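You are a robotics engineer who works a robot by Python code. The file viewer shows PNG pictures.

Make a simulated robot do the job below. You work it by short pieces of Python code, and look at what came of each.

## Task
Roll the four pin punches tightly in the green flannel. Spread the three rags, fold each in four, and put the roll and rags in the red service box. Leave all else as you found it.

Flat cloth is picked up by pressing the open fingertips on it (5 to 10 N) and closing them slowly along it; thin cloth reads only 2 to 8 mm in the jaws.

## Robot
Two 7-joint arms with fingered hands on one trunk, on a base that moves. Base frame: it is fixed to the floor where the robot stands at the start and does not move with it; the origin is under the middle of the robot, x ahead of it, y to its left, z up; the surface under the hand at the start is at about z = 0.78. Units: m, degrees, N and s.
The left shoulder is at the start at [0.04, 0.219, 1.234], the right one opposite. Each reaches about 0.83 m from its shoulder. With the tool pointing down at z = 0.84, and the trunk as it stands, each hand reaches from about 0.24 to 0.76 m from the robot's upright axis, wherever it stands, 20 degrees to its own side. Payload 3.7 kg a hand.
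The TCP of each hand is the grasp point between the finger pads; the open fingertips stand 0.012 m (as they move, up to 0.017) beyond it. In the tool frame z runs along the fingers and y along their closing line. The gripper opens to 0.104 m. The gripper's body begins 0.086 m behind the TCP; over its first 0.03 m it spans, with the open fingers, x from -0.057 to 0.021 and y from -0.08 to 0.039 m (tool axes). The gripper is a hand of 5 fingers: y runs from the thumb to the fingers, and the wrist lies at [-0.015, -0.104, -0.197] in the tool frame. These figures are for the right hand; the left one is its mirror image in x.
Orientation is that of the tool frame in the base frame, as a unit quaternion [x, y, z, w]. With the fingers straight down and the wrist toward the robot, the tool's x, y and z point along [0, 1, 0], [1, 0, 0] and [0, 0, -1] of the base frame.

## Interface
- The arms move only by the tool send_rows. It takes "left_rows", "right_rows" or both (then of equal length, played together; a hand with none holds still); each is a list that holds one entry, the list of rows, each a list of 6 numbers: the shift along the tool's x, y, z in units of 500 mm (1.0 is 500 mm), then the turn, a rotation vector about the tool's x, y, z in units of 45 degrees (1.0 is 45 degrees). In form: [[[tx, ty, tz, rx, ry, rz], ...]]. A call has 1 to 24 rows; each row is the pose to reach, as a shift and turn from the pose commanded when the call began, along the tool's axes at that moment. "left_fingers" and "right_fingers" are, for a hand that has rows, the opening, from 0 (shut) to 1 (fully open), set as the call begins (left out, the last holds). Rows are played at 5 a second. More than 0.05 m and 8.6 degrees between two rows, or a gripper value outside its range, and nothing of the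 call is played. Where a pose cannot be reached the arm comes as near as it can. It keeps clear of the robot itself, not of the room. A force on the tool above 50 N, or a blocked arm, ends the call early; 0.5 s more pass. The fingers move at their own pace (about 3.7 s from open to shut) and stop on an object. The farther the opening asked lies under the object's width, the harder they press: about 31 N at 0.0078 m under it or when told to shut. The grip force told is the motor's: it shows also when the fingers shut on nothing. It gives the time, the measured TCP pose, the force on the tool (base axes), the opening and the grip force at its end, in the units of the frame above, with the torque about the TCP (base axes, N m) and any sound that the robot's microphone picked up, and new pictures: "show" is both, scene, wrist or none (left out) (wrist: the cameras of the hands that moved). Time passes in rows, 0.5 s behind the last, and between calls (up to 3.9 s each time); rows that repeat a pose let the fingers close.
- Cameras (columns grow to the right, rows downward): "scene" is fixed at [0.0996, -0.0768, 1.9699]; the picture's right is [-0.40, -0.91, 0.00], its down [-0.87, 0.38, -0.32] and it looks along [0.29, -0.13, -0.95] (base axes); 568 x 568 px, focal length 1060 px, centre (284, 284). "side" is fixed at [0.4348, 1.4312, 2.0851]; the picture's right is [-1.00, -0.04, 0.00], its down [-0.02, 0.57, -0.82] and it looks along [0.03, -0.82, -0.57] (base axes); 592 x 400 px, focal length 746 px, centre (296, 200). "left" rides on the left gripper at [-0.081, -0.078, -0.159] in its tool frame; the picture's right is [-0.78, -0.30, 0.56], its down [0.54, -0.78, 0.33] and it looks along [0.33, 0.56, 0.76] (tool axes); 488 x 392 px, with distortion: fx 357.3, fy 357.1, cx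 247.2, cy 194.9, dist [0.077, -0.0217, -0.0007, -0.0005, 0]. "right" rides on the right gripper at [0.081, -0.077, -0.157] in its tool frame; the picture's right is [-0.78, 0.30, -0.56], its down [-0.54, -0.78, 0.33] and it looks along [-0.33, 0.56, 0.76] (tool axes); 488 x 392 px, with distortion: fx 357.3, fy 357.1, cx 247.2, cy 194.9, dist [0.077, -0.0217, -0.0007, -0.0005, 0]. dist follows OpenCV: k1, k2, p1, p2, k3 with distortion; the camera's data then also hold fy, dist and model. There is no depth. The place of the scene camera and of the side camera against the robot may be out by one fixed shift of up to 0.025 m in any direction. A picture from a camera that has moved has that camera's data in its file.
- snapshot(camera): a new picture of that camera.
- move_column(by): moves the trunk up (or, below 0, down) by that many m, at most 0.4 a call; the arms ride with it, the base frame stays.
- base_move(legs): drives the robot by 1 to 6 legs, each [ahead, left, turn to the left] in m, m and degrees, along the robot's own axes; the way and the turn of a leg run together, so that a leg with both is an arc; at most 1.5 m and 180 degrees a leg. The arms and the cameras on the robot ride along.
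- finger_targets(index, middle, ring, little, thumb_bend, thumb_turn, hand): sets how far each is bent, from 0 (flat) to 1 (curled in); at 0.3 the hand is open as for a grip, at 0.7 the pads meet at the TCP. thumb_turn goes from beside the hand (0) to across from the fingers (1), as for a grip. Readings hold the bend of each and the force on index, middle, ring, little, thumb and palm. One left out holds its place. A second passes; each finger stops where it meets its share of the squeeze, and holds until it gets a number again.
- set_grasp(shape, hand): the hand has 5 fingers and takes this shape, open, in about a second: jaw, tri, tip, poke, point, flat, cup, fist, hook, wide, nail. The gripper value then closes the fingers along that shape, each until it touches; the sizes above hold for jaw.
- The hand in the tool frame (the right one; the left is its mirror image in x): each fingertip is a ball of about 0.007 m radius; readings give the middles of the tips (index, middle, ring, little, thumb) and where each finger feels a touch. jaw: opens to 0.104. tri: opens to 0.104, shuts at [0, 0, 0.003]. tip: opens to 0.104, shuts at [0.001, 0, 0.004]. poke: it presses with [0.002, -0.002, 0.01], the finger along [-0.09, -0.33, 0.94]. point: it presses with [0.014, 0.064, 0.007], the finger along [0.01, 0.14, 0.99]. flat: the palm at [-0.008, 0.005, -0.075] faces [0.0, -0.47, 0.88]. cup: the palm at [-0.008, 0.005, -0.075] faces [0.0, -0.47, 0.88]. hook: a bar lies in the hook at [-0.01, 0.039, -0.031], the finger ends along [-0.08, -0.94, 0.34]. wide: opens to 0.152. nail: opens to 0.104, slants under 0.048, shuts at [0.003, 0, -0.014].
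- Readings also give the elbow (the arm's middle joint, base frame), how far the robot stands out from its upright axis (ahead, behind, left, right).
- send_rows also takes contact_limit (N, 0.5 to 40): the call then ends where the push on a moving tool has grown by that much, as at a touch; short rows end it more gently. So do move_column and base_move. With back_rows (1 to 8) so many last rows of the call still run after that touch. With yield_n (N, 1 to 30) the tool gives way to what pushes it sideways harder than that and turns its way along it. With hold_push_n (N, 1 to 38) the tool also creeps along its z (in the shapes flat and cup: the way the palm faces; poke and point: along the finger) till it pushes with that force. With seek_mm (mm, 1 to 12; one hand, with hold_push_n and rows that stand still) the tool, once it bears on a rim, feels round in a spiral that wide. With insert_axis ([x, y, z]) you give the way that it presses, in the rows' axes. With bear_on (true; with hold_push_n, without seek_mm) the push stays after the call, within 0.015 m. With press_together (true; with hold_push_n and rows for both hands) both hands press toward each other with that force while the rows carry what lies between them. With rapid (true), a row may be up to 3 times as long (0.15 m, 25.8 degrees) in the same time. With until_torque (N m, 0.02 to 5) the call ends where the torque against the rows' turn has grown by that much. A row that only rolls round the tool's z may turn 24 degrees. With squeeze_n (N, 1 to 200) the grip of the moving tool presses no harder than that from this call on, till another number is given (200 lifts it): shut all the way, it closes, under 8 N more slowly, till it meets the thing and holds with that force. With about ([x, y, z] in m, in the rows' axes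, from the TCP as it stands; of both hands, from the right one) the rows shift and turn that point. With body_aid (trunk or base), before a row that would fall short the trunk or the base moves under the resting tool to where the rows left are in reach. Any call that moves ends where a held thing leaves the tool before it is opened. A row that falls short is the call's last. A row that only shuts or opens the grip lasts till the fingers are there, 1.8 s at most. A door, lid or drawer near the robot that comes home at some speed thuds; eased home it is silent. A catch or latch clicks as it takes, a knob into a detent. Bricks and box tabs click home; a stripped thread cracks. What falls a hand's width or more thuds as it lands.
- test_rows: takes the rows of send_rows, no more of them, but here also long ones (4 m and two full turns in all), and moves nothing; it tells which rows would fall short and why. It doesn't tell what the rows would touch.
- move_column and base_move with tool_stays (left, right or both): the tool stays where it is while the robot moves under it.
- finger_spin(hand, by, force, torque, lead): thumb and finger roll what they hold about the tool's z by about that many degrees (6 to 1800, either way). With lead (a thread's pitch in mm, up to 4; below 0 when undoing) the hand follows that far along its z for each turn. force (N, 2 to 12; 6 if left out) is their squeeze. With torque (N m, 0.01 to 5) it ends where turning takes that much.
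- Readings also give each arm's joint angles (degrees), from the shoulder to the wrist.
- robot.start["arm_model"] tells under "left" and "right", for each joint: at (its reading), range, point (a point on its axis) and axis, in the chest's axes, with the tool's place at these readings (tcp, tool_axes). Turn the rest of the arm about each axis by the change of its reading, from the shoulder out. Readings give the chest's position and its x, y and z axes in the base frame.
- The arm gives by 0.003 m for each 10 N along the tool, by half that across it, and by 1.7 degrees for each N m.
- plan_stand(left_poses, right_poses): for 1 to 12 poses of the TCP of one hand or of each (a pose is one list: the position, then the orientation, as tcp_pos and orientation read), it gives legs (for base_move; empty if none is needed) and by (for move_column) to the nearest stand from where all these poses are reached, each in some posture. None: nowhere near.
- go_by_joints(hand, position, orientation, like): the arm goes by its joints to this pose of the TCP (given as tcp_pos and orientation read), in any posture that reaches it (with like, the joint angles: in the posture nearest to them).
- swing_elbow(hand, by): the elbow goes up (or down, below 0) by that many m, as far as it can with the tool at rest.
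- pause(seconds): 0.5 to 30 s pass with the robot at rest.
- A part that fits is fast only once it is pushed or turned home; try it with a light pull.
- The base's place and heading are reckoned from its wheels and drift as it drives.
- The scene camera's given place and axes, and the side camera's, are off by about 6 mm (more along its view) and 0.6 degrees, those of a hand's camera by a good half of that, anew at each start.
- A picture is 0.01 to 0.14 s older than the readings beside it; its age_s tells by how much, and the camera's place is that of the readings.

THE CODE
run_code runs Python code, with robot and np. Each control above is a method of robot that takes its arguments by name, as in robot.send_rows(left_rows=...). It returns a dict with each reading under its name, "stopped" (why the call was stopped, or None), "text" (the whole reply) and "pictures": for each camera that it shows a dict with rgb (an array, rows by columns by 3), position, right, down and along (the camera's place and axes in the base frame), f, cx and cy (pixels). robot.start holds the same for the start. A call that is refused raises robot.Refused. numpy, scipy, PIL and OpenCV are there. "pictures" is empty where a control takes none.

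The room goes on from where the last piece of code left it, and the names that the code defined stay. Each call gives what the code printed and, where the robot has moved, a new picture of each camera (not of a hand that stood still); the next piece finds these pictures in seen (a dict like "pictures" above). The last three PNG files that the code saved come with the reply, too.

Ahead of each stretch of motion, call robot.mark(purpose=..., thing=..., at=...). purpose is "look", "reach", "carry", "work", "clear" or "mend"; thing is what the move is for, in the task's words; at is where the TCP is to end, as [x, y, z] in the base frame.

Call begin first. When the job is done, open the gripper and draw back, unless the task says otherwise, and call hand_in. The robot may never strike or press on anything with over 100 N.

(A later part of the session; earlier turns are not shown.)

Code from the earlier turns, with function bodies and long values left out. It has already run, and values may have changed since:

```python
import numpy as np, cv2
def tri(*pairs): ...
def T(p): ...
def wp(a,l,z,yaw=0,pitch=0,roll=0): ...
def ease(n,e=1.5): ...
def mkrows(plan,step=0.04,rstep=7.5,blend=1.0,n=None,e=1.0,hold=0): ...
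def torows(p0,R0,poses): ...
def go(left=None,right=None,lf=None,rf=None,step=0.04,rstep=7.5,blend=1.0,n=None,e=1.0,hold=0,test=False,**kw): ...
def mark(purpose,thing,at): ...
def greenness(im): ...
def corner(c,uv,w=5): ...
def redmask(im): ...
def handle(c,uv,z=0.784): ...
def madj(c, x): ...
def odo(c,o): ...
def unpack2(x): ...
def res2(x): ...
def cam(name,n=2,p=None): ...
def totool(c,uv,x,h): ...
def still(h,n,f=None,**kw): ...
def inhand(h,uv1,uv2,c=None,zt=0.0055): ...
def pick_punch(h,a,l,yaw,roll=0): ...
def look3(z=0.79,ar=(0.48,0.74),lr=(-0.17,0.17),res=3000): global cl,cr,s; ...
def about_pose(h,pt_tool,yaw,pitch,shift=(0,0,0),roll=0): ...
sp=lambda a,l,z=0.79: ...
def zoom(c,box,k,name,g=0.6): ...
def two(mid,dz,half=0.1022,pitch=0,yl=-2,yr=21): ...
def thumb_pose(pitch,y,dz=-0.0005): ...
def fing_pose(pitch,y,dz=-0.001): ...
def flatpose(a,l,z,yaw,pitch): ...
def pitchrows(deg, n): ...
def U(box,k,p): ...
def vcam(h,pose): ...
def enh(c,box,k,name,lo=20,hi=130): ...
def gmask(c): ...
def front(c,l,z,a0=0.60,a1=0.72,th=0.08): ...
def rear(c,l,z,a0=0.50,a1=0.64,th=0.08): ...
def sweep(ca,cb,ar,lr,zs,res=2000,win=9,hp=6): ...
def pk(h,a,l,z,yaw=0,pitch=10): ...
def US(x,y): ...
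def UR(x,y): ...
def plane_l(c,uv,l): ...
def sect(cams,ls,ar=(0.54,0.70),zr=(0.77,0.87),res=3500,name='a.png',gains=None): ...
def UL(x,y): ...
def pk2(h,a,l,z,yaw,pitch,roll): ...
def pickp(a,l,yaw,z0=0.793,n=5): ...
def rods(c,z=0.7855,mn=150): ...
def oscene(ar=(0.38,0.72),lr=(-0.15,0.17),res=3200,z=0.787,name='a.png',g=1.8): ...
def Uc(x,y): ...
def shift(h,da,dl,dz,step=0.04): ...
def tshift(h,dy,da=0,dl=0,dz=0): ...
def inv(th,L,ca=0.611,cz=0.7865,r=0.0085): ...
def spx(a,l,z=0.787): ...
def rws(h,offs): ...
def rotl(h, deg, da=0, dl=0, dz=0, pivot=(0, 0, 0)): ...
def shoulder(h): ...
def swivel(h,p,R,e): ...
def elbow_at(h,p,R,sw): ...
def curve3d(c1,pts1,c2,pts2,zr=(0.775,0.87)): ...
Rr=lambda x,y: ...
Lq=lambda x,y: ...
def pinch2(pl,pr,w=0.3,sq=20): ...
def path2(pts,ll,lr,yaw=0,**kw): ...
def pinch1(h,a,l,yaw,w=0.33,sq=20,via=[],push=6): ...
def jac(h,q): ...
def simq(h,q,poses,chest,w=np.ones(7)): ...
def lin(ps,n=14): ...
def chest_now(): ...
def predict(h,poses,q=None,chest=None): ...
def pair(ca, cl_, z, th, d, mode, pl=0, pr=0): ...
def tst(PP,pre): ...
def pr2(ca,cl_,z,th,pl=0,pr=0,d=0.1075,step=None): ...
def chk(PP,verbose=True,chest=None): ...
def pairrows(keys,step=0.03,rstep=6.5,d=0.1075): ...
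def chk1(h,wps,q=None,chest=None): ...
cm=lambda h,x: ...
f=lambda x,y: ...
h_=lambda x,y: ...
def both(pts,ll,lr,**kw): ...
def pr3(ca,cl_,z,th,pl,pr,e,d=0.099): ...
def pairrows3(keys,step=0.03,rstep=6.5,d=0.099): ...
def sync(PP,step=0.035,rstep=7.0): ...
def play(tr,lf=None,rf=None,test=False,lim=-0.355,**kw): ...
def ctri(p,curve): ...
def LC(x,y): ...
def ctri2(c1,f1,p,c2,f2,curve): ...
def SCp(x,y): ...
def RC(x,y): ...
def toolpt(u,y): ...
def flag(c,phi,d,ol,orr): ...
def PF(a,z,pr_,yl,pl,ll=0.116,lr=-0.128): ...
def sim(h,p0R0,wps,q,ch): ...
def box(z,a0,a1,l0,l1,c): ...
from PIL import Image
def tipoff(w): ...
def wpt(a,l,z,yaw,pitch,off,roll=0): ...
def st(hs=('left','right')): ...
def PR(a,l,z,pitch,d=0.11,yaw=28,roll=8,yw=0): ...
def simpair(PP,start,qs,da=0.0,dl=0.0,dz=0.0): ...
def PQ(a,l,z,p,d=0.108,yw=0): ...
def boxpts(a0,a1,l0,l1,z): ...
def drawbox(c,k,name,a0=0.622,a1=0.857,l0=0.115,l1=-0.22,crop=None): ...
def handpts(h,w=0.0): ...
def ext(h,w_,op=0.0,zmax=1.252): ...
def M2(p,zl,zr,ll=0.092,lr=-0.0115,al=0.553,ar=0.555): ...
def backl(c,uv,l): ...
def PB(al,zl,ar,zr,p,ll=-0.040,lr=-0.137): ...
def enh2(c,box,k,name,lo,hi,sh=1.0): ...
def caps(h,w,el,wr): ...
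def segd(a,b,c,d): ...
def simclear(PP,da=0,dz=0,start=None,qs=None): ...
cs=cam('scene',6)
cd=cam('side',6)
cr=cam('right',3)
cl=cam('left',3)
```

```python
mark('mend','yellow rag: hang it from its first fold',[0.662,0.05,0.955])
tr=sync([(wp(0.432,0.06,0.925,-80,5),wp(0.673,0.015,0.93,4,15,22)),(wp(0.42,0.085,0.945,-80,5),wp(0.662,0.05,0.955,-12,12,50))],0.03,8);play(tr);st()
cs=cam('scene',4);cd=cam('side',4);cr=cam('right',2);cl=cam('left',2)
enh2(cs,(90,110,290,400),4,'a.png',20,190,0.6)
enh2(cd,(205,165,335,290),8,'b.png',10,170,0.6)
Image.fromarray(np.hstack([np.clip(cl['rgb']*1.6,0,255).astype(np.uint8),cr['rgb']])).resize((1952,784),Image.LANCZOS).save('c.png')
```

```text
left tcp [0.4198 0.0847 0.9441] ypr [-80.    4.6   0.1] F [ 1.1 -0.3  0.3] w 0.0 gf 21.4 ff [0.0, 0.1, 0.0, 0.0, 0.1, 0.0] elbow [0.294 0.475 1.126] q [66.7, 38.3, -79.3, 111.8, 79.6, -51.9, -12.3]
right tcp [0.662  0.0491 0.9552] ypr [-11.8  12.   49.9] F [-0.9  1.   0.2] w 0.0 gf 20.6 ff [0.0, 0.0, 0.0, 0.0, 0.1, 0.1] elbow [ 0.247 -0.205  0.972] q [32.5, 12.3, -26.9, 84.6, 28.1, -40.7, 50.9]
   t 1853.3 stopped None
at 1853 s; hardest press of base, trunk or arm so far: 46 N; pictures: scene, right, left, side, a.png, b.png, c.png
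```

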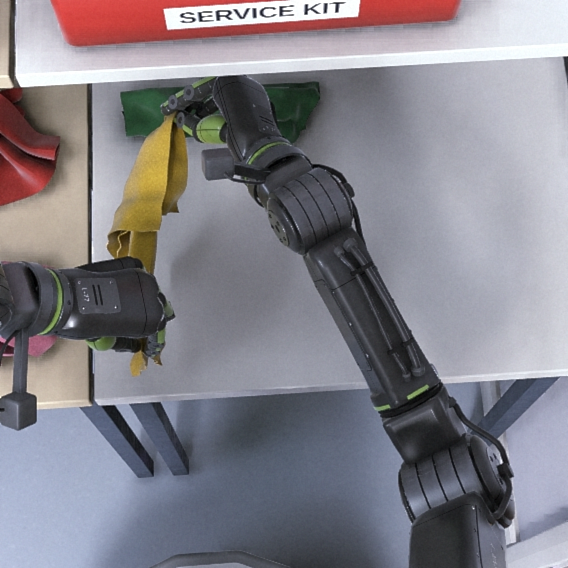

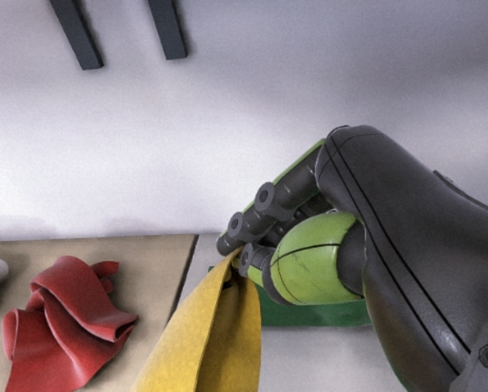

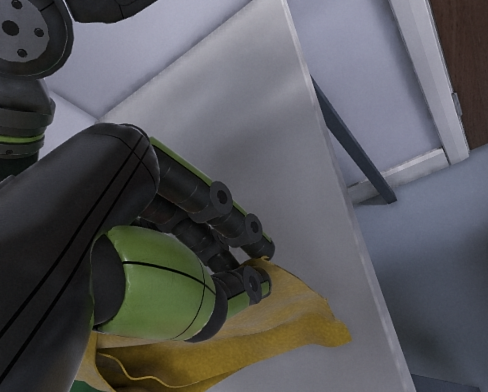

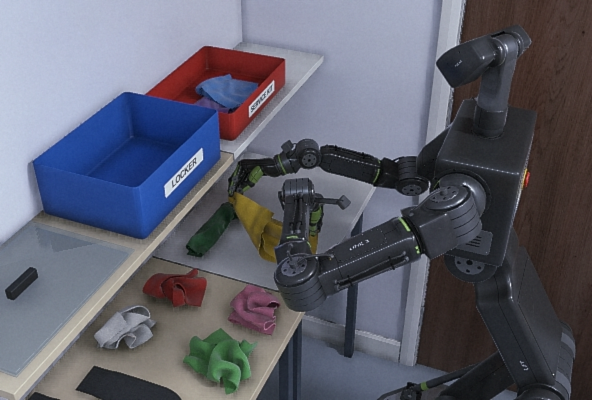

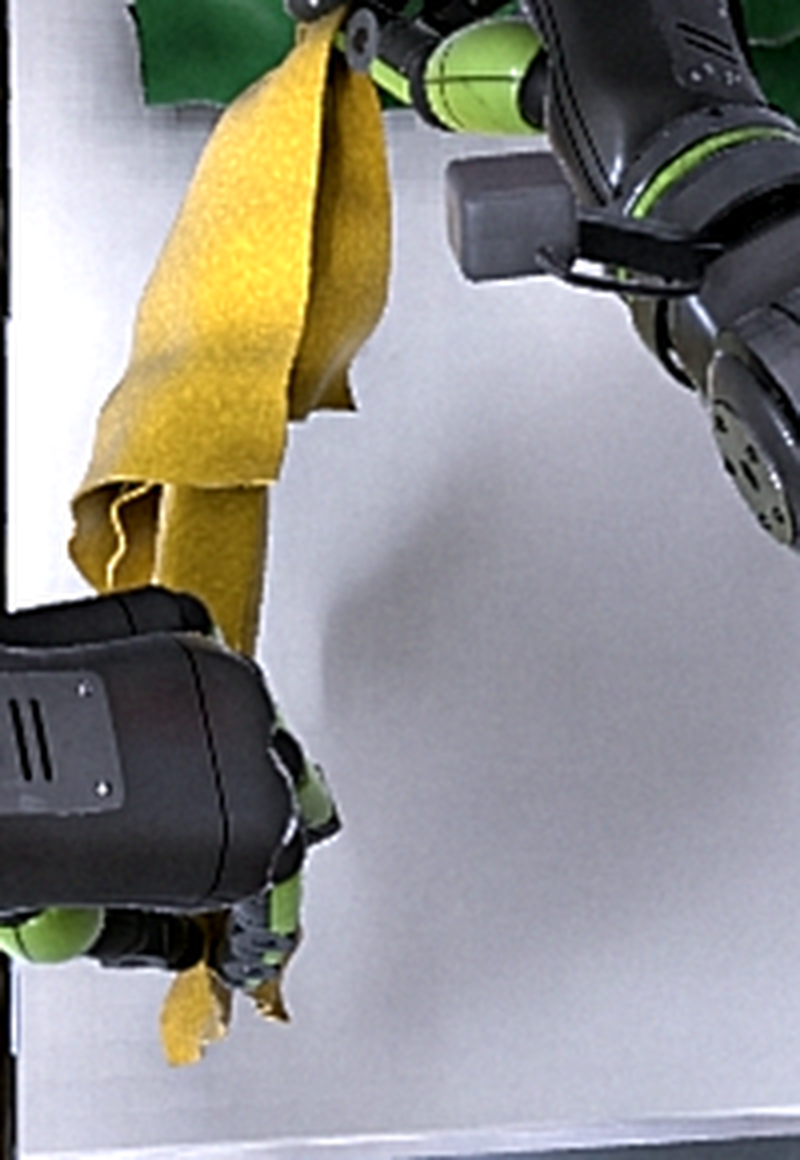

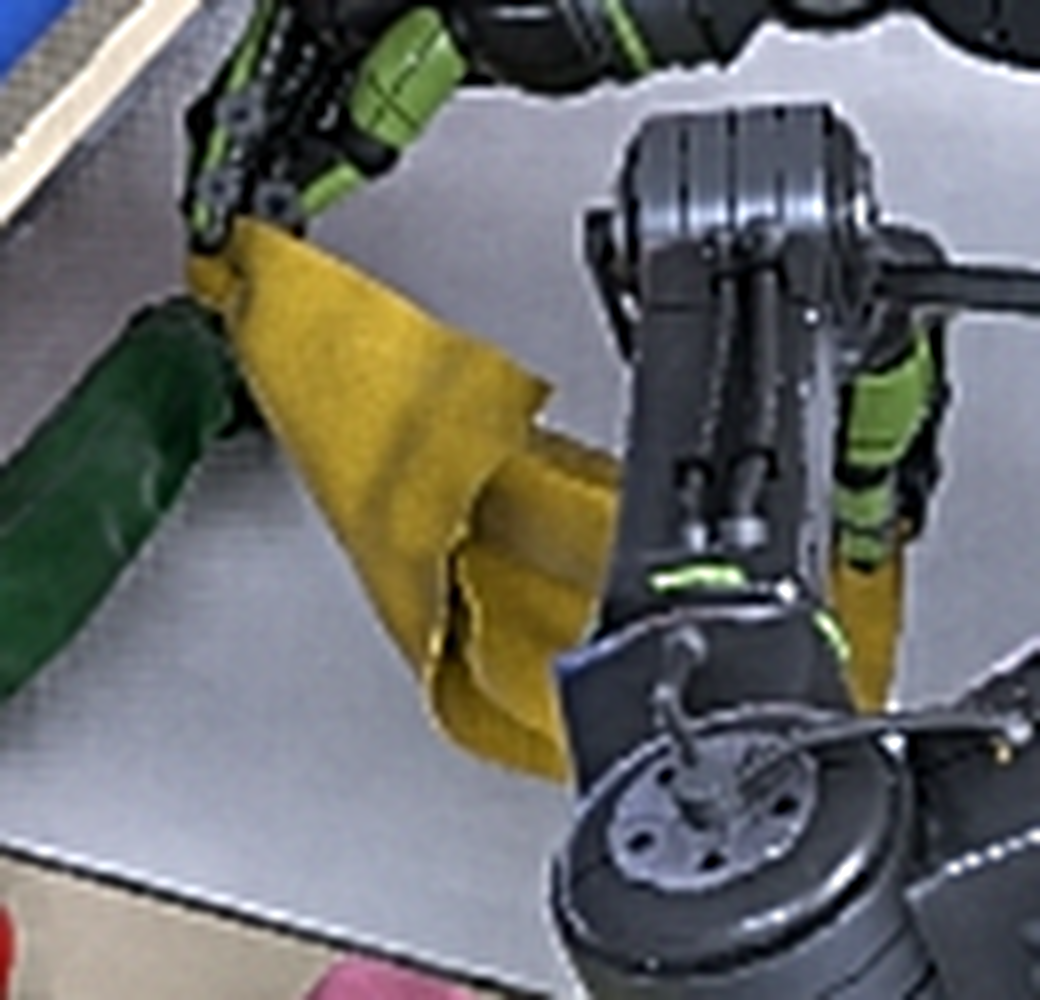

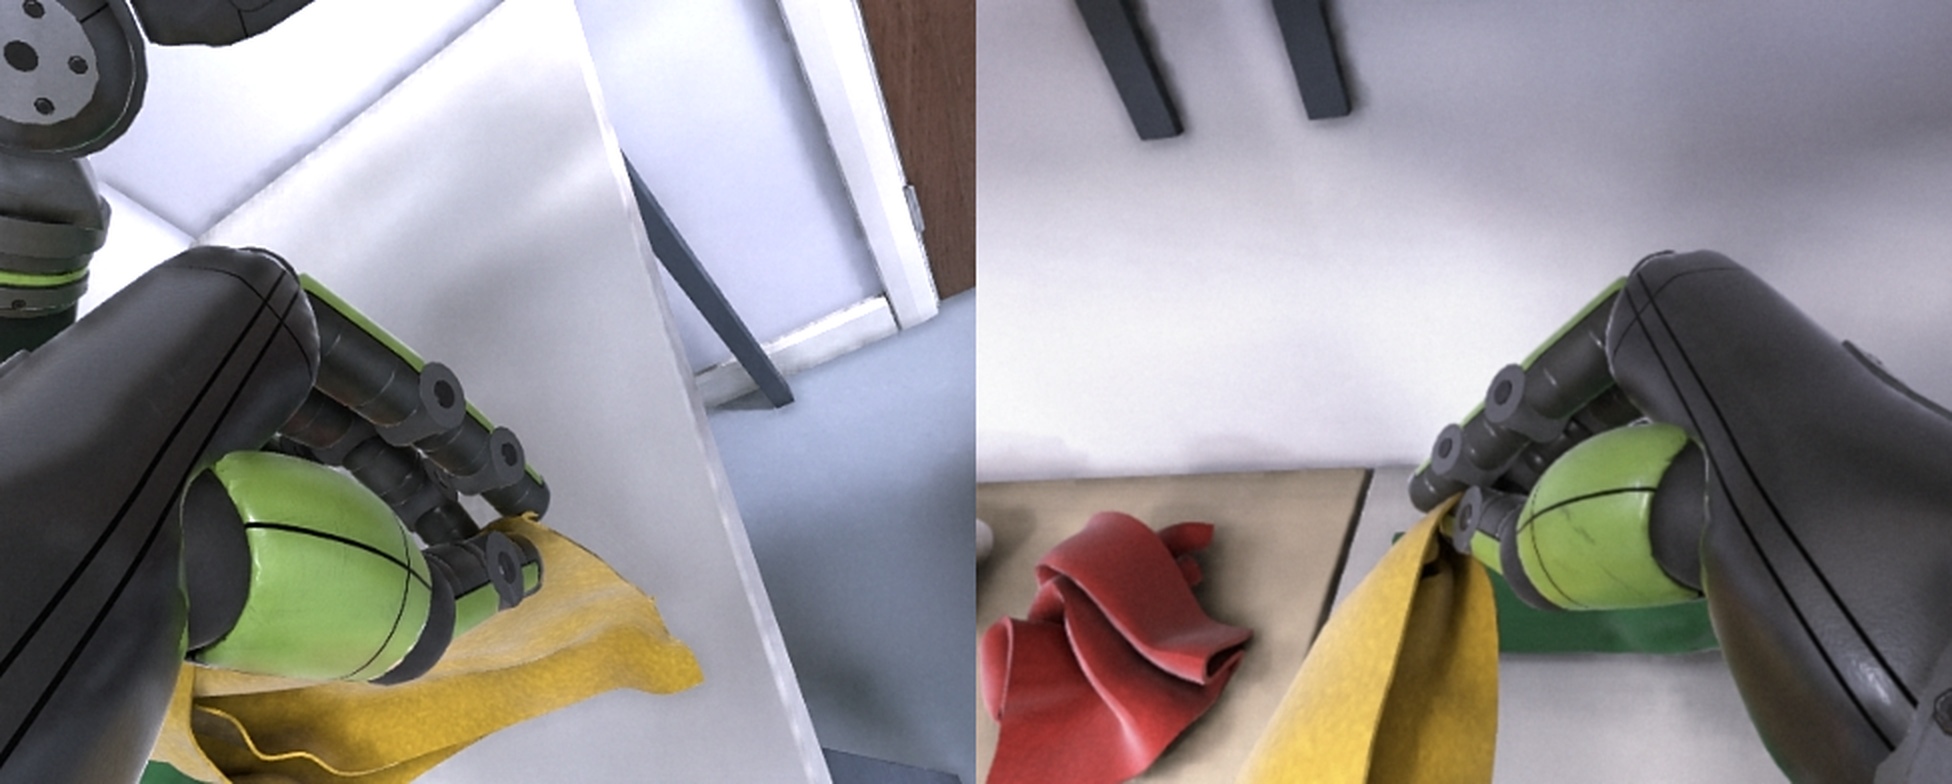

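```python
PP=[(wp(0.421,0.088,0.908,-82,3),wp(0.665,0.068,0.912,-5,12,38)),(wp(0.421,0.048,0.866,-85,0),wp(0.666,0.035,0.866,0,10,28)),(wp(0.421,-0.002,0.826,-88,-3),wp(0.666,-0.01,0.824,2,8,18)),(wp(0.421,-0.037,0.801,-90,-5),wp(0.666,-0.043,0.80,3,5,10))]
simclear(PP)
tr=sync(PP,0.018,6);play(tr);st()
cs=cam('scene',4);cd=cam('side',2);cr=cam('right',2);cl=cam('left',2)
oscene((0.38,0.72),(-0.12,0.16),3200,0.785,'a.png',1.5)
Image.fromarray(np.hstack([np.clip(cl['rgb']*1.6,0,255).astype(np.uint8),cr['rgb']])).resize((1952,784),Image.LANCZOS).save('c.png')
```

```text
l [0.421 0.088 0.908] el [0.29 0.47 1.11] wr [0.42 0.2  1.1 ] mg 32 q4 | r [0.665 0.068 0.912] el [ 0.27 -0.19  0.99] wr [ 0.52 -0.05  1.03] mg 33 q2 |  clear 0.067 palm2-cam
l [0.421 0.048 0.866] el [0.31 0.42 1.09] wr [0.43 0.15 1.06] mg 36 q4 | r [0.666 0.035 0.866] el [ 0.27 -0.21  0.99] wr [ 0.53 -0.07  1.01] mg 33 q2 |  clear 0.063 palm2-fore
l [ 0.421 -0.002  0.826] el [0.33 0.36 1.07] wr [0.43 0.09 1.03] mg 38 q2 | r [ 0.666 -0.01   0.824] el [ 0.28 -0.22  1.  ] wr [ 0.54 -0.09  0.99] mg 36 q2 |  clear 0.045 palm2-fore
l [ 0.421 -0.037  0.801] el [0.33 0.32 1.07] wr [0.44 0.05 1.01] mg 30 q2 | r [ 0.666 -0.043  0.8  ] el [ 0.28 -0.22  1.01] wr [ 0.55 -0.1   0.98] mg 38 q2 |  clear 0.041 palm2-fore
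left tcp [ 0.4214 -0.0382  0.8017] ypr [-89.7  -4.7   0.3] F [ 0.2 -0.5  0.3] w 0.0 gf 20.7 ff [0.1, 0.0, 0.0, 0.0, 0.0, 0.1] elbow [0.329 0.319 1.067] q [59.8, 8.2, -90.2, 79.2, 72.6, -49.7, -22.4]
right tcp [ 0.6668 -0.0425  0.8002] ypr [ 2.8  5.1 10.2] F [-0.7  1.   0.2] w 0.0 gf 20.7 ff [0.0, 0.1, 0.0, 0.0, 0.1, 0.0] elbow [ 0.281 -0.223  1.007] q [41.9, 16.7, -43.3, 62.7, 25.5, -46.6, 33.1]
   t 1857.1 stopped None
at 1857 s; hardest press of base, trunk or arm so far: 46 N; pictures: scene, right, left, side, a.png, c.png
```

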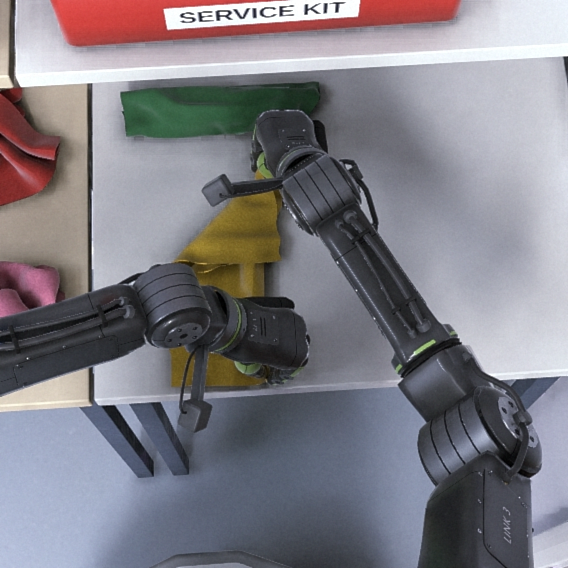

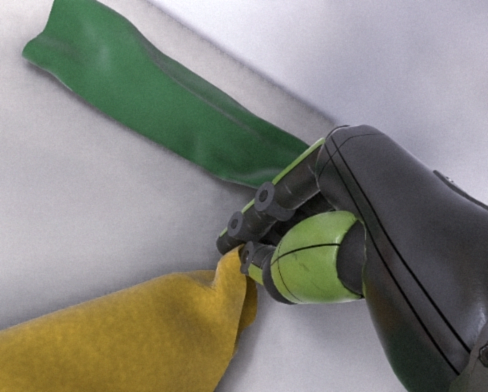

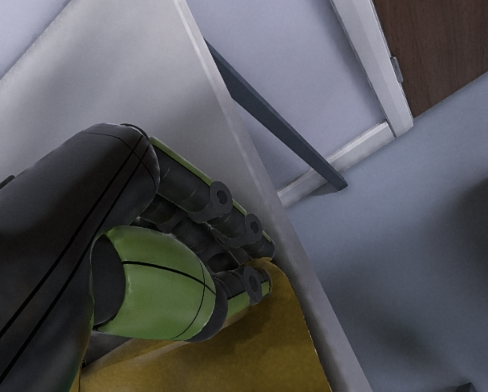

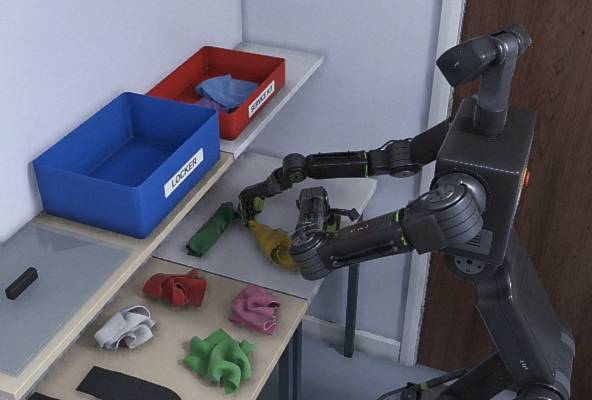

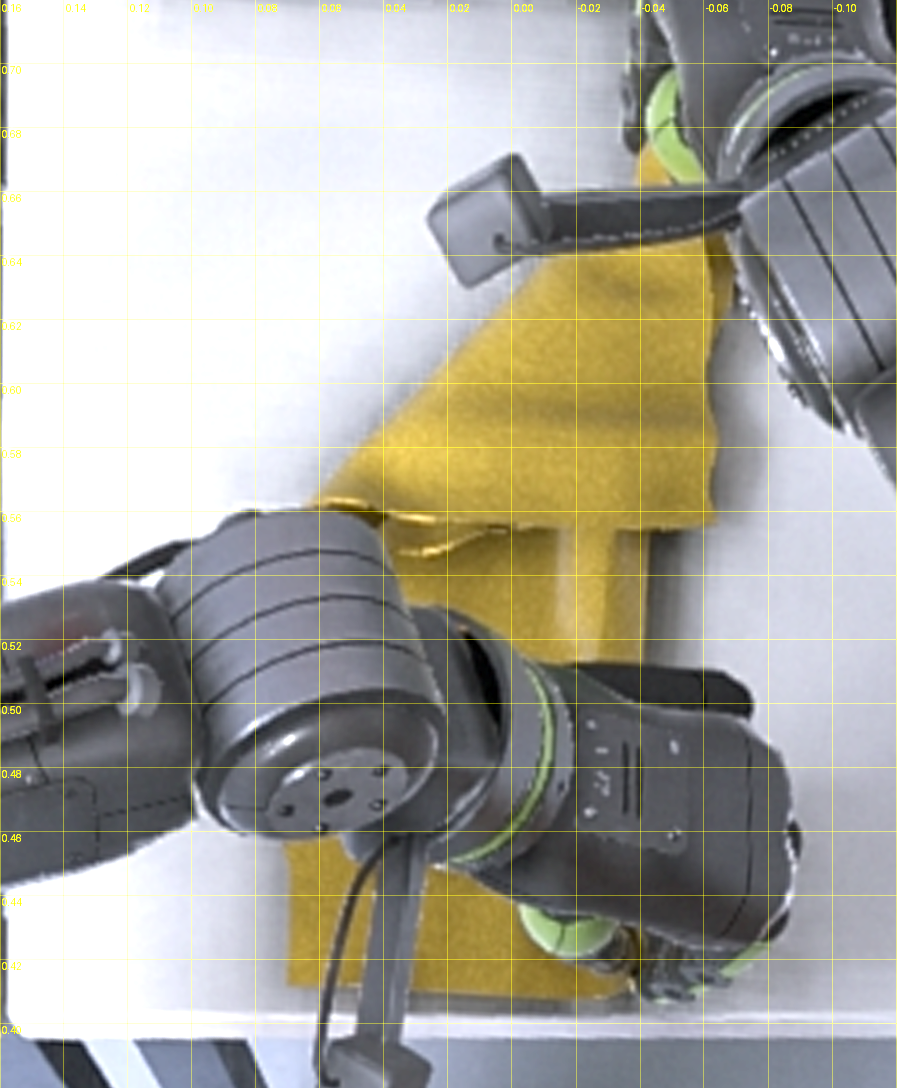

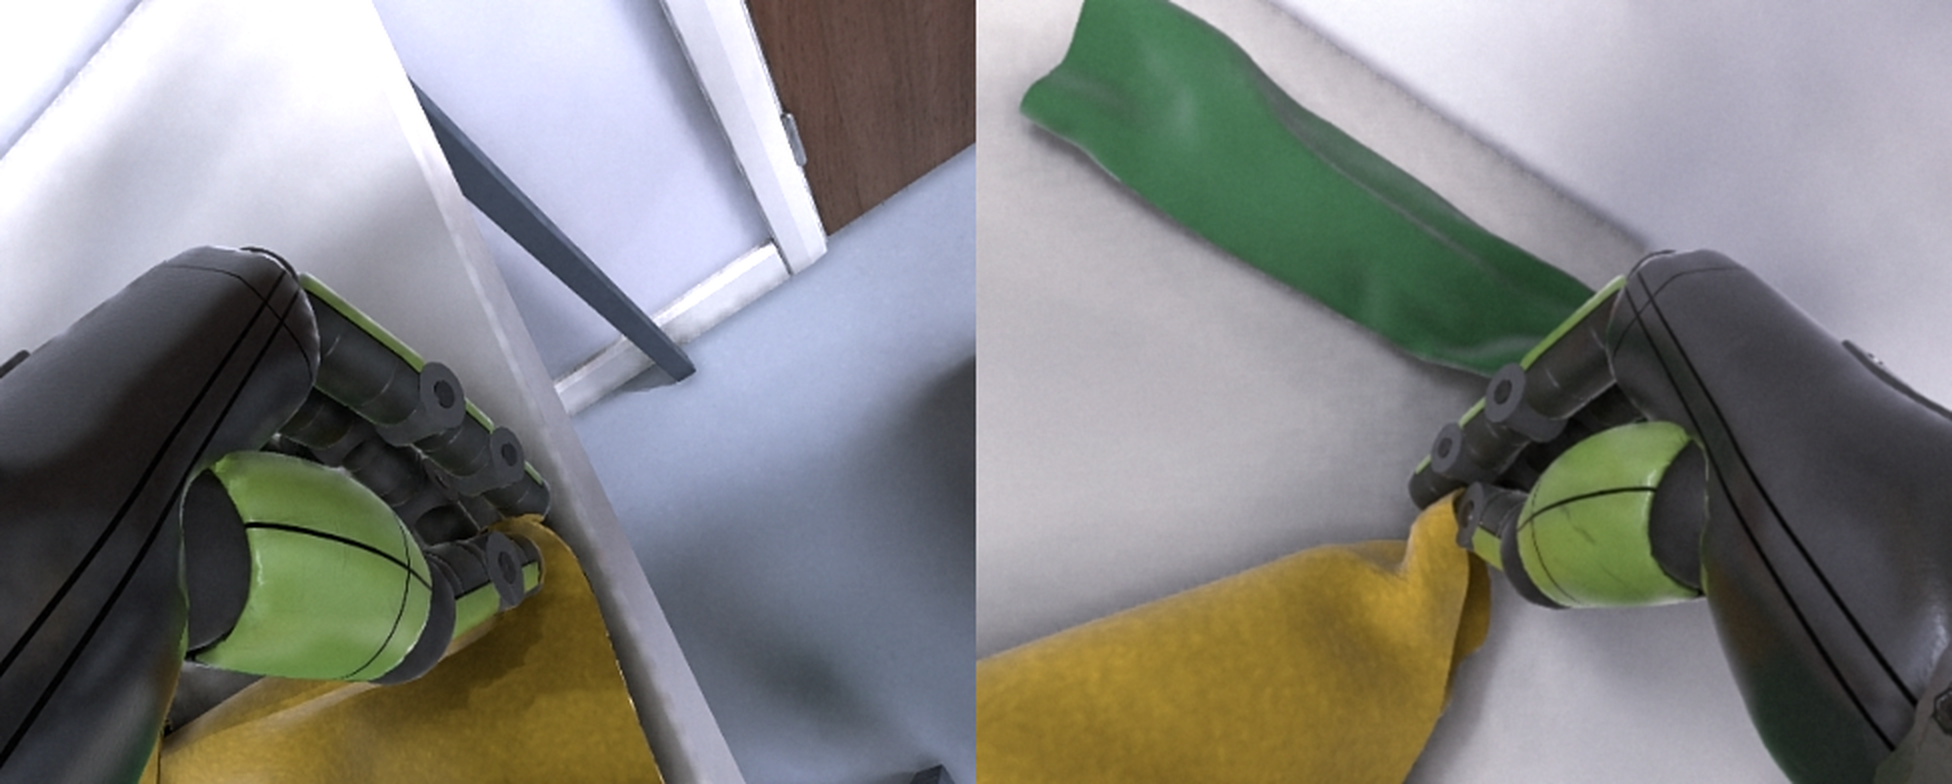

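```python
tr=sync([(wp(0.421,-0.052,0.802,-90,-5),wp(0.678,-0.045,0.801,3,5,10))],0.004,6)
tr={h:t+[t[-1]]*max(0,5-len(t)) for h,t in tr.items()}
play(tr,0.28,0.28)
PP=[(wp(0.422,-0.05,0.84,-88,-2),wp(0.682,-0.048,0.84,5,5,8)),(wp(0.44,0.06,0.872,-72,3),wp(0.655,-0.06,0.858,15,4,6)),(wp(0.48,0.15,0.87,-50,5),wp(0.572,-0.062,0.845,38,3,2))]
simclear(PP)
play(sync(PP,0.03,7));st()
cs=cam('scene',4);cr=cam('right',4);cl=cam('left',4)
oscene((0.38,0.72),(-0.12,0.16),3200,0.785,'a.png',1.5)
Image.fromarray(np.clip(cr['rgb']*1.15,0,255).astype(np.uint8)).resize((1464,1176),Image.LANCZOS).save('b.png')
Image.fromarray(np.clip(cl['rgb']*1.6,0,255).astype(np.uint8)).resize((1464,1176),Image.LANCZOS).save('c.png')
```

```text
l [ 0.422 -0.05   0.84 ] el [0.34 0.32 1.08] wr [0.43 0.05 1.04] mg 28 q2 | r [ 0.682 -0.048  0.84 ] el [ 0.3  -0.23  1.03] wr [ 0.57 -0.1   1.02] mg 38 q2 |  clear 0.041 palm2-fore
l [0.44  0.06  0.872] el [0.3  0.44 1.09] wr [0.42 0.17 1.06] mg 31 q2 | r [ 0.655 -0.06   0.858] el [ 0.29 -0.26  1.03] wr [ 0.55 -0.12  1.04] mg 40 q2 |  clear 0.071 palm2-cam
l [0.48 0.15 0.87] el [0.26 0.5  1.09] wr [0.41 0.25 1.06] mg 37 q4 | r [ 0.572 -0.062  0.845] el [ 0.25 -0.31  1.03] wr [ 0.5  -0.15  1.04] mg 46 q2 |  clear 0.146 fing-cam
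left tcp [0.4792 0.1505 0.8707] ypr [-50.3   4.6  -0.2] F [-0.2 -0.1  0.2] w 0.0294 gf 0.0 ff [0.0, 0.0, 0.0, 0.0, 0.0, 0.1] elbow [0.253 0.498 1.091] q [55.1, 43.8, -77.1, 107.3, 53.3, -45.1, 14.6]
right tcp [ 0.5716 -0.0615  0.8455] ypr [38.2  2.9  1.8] F [-0.3  0.9  0.2] w 0.0302 gf 0.1 ff [0.0, 0.1, 0.0, 0.0, 0.0, 0.1] elbow [ 0.251 -0.314  1.028] q [40.2, 34.7, -48.4, 87.7, 52.9, -54.5, -0.8]
   t 1861.5 stopped None
at 1862 s; hardest press of base, trunk or arm so far: 46 N; pictures: scene, right, left, side, a.png, b.png, c.png
```

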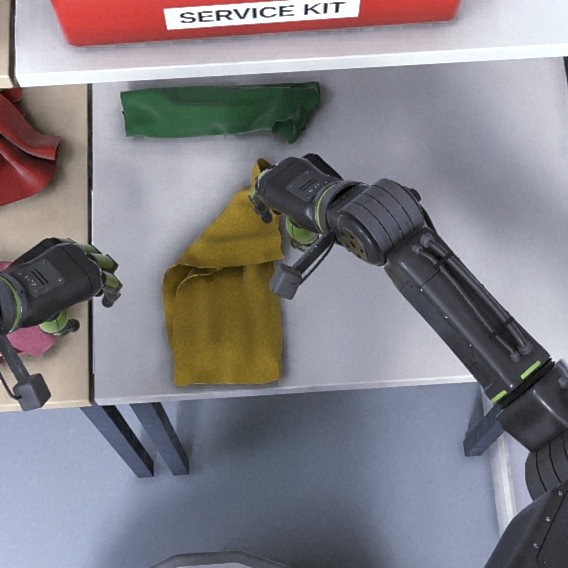

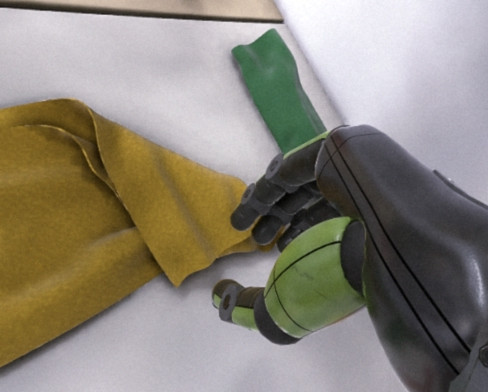

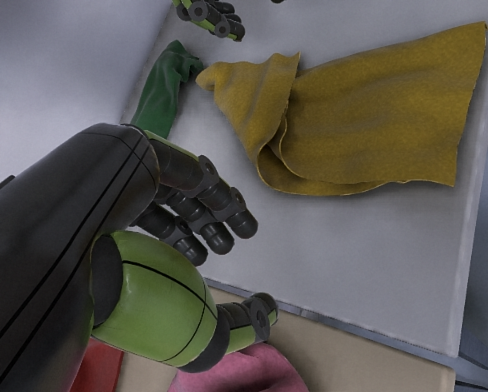

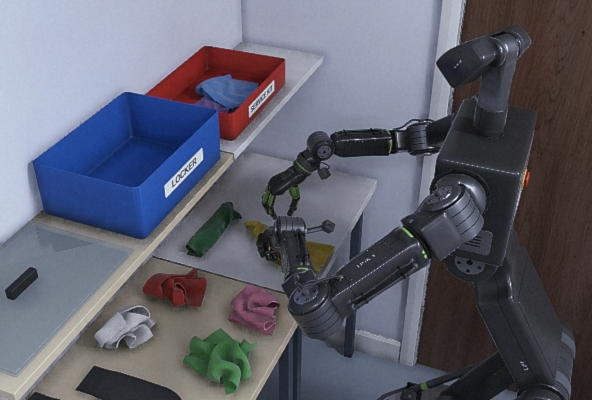

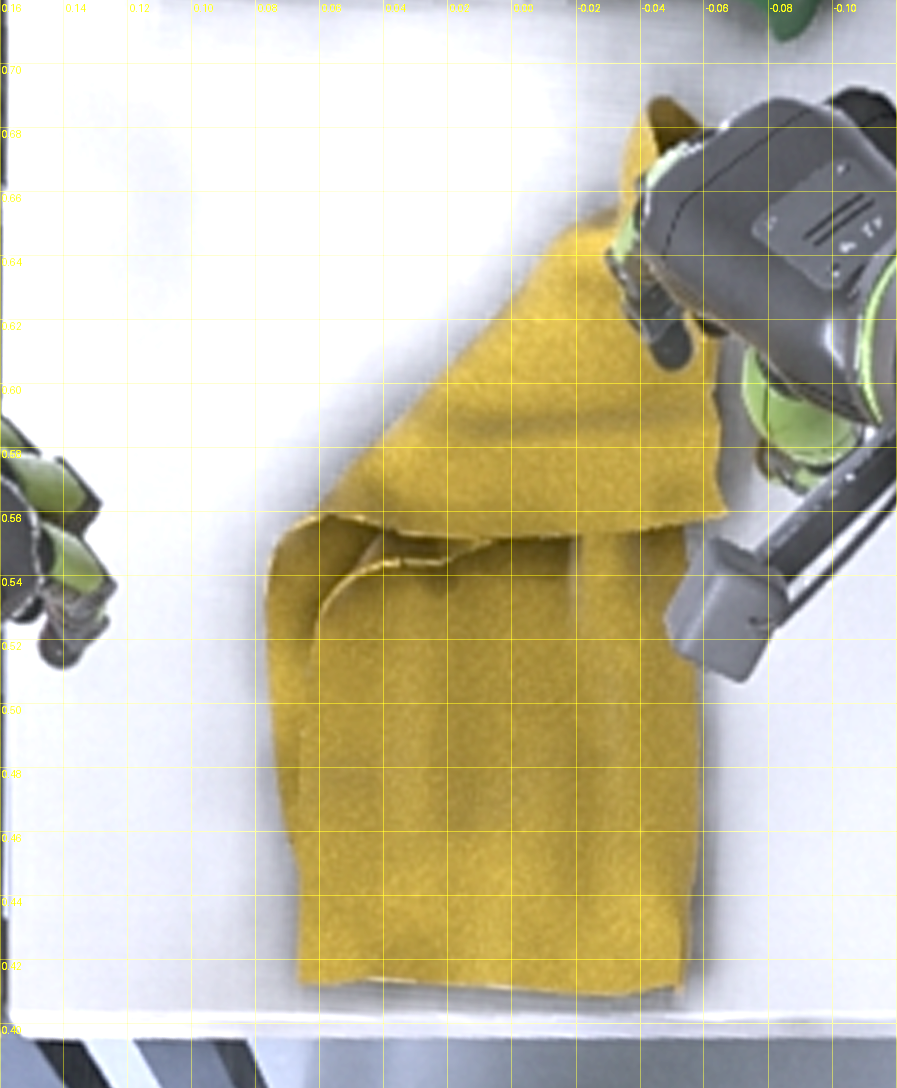

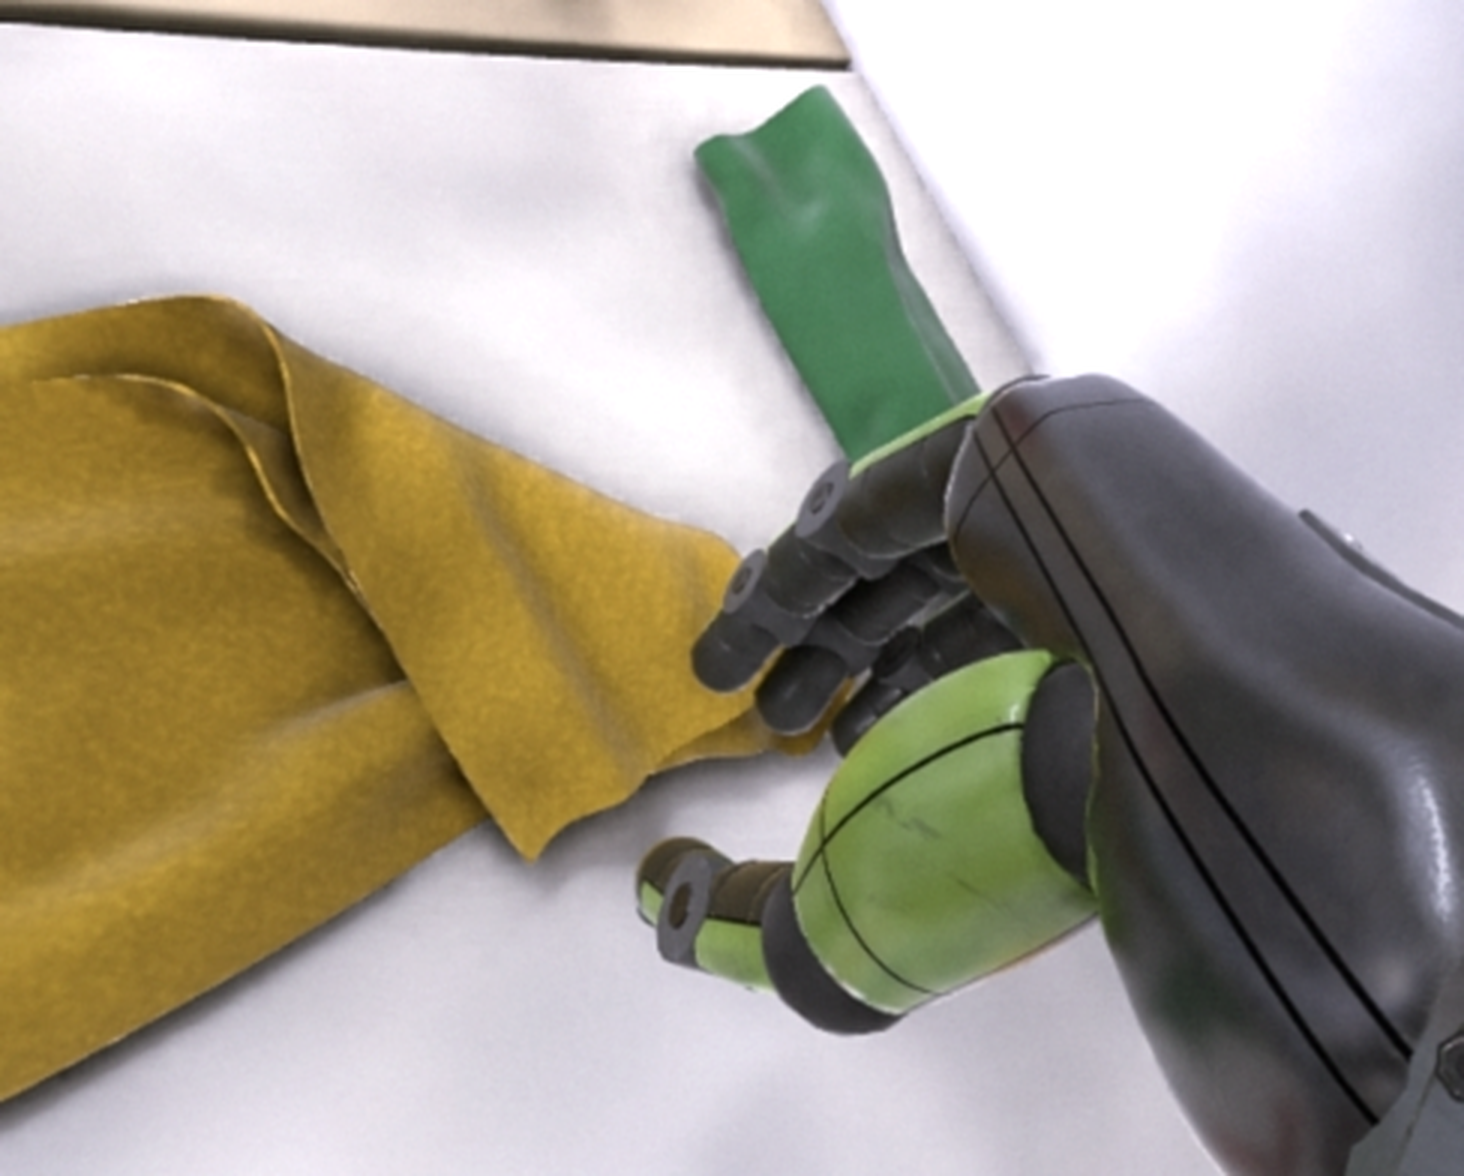

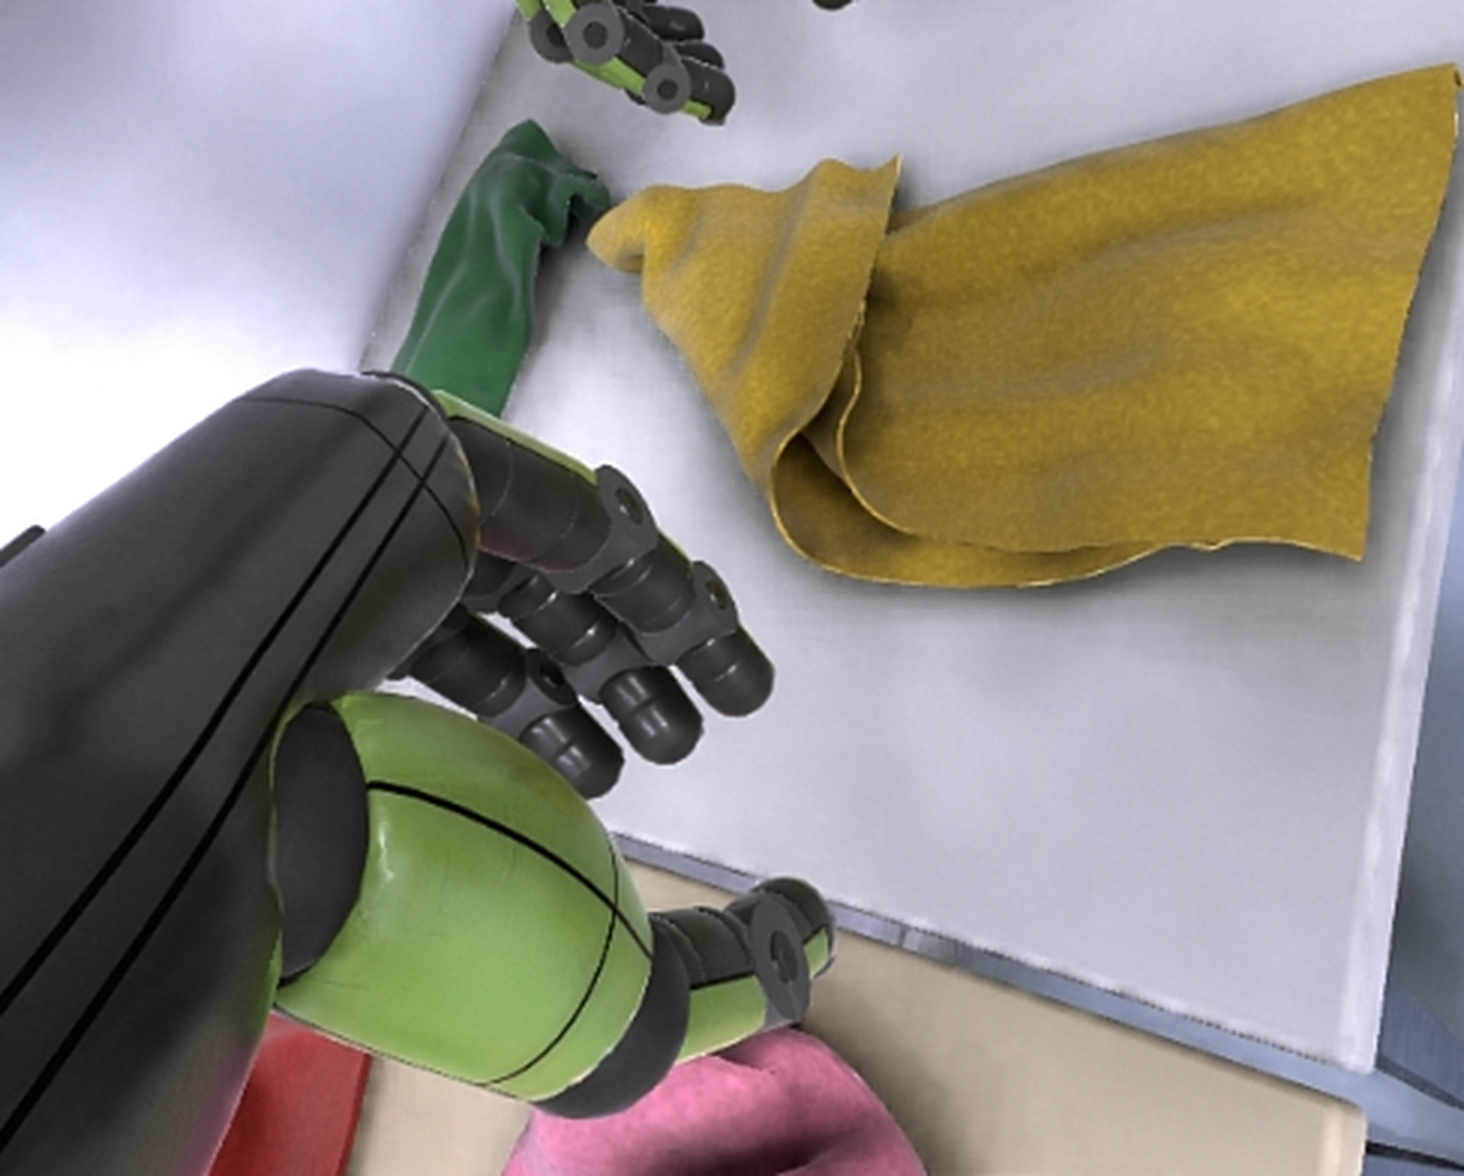

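```python
p,e=tri((cr,(535/3,860/3)),(cl,(900/3,155/3)));print('corner',T(p).round(4),np.round(e,4))
def curve3(ptsR,ptsL):
    ptsL=np.array(ptsL,float)/3;t=np.linspace(0,len(ptsL)-1,400);cv=np.stack([np.interp(t,np.arange(len(ptsL)),ptsL[:,k]) for k in (0,1)],1)
    for u in ptsR:
        best=min(((tri((cr,np.array(u)/3),(cl,v))[1][0],i) for i,v in enumerate(cv)))
        p,e=tri((cr,np.array(u)/3),(cl,cv[best[1]]));print('  ',u,T(p).round(4),round(e[0],4))
print('outer edge');curve3([(215,297),(270,335),(290,410),(315,510),(360,595),(410,680),(470,780)],[(880,580),(815,565),(780,525),(773,470),(795,435),(830,390),(855,320),(880,240),(900,155)])
print('inner edge');curve3([(120,375),(200,397),(245,450),(280,510),(330,555)],[(990,548),(910,530),(865,505),(842,465),(843,425),(857,385),(855,345),(862,310)])
cl=cam('left',10);cr=cam('right',10)
enh2(cl,(190,40,330,200),8,'a.png',10,110,0.8)
enh2(cr,(60,110,270,300),6,'b.png',20,200,0.8)
```

```text
corner [ 0.5544 -0.0623  0.7956] [0.0003 0.0003]
outer edge
   (215, 297) [0.5449 0.0721 0.7998] 0.0
   (270, 335) [0.5452 0.0538 0.8136] 0.0
   (290, 410) [0.5662 0.0636 0.7612] 0.0
   (315, 510) [0.5395 0.0179 0.809 ] 0.0
   (360, 595) [ 0.5406 -0.0007  0.8075] 0.0
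   (410, 680) [ 0.5436 -0.0193  0.8042] 0.0
   (470, 780) [ 0.5457 -0.0423  0.8041] 0.0
inner edge
   (120, 375) [0.5232 0.0607 0.7935] 0.0
   (200, 397) [0.5272 0.0425 0.8143] 0.0
   (245, 450) [0.544  0.0462 0.7806] 0.0
   (280, 510) [0.5296 0.016  0.818 ] 0.0
   (330, 555) [0.5393 0.0092 0.8065] 0.0
at 1862 s; hardest press of base, trunk or arm so far: 46 N; pictures: a.png, b.png
```

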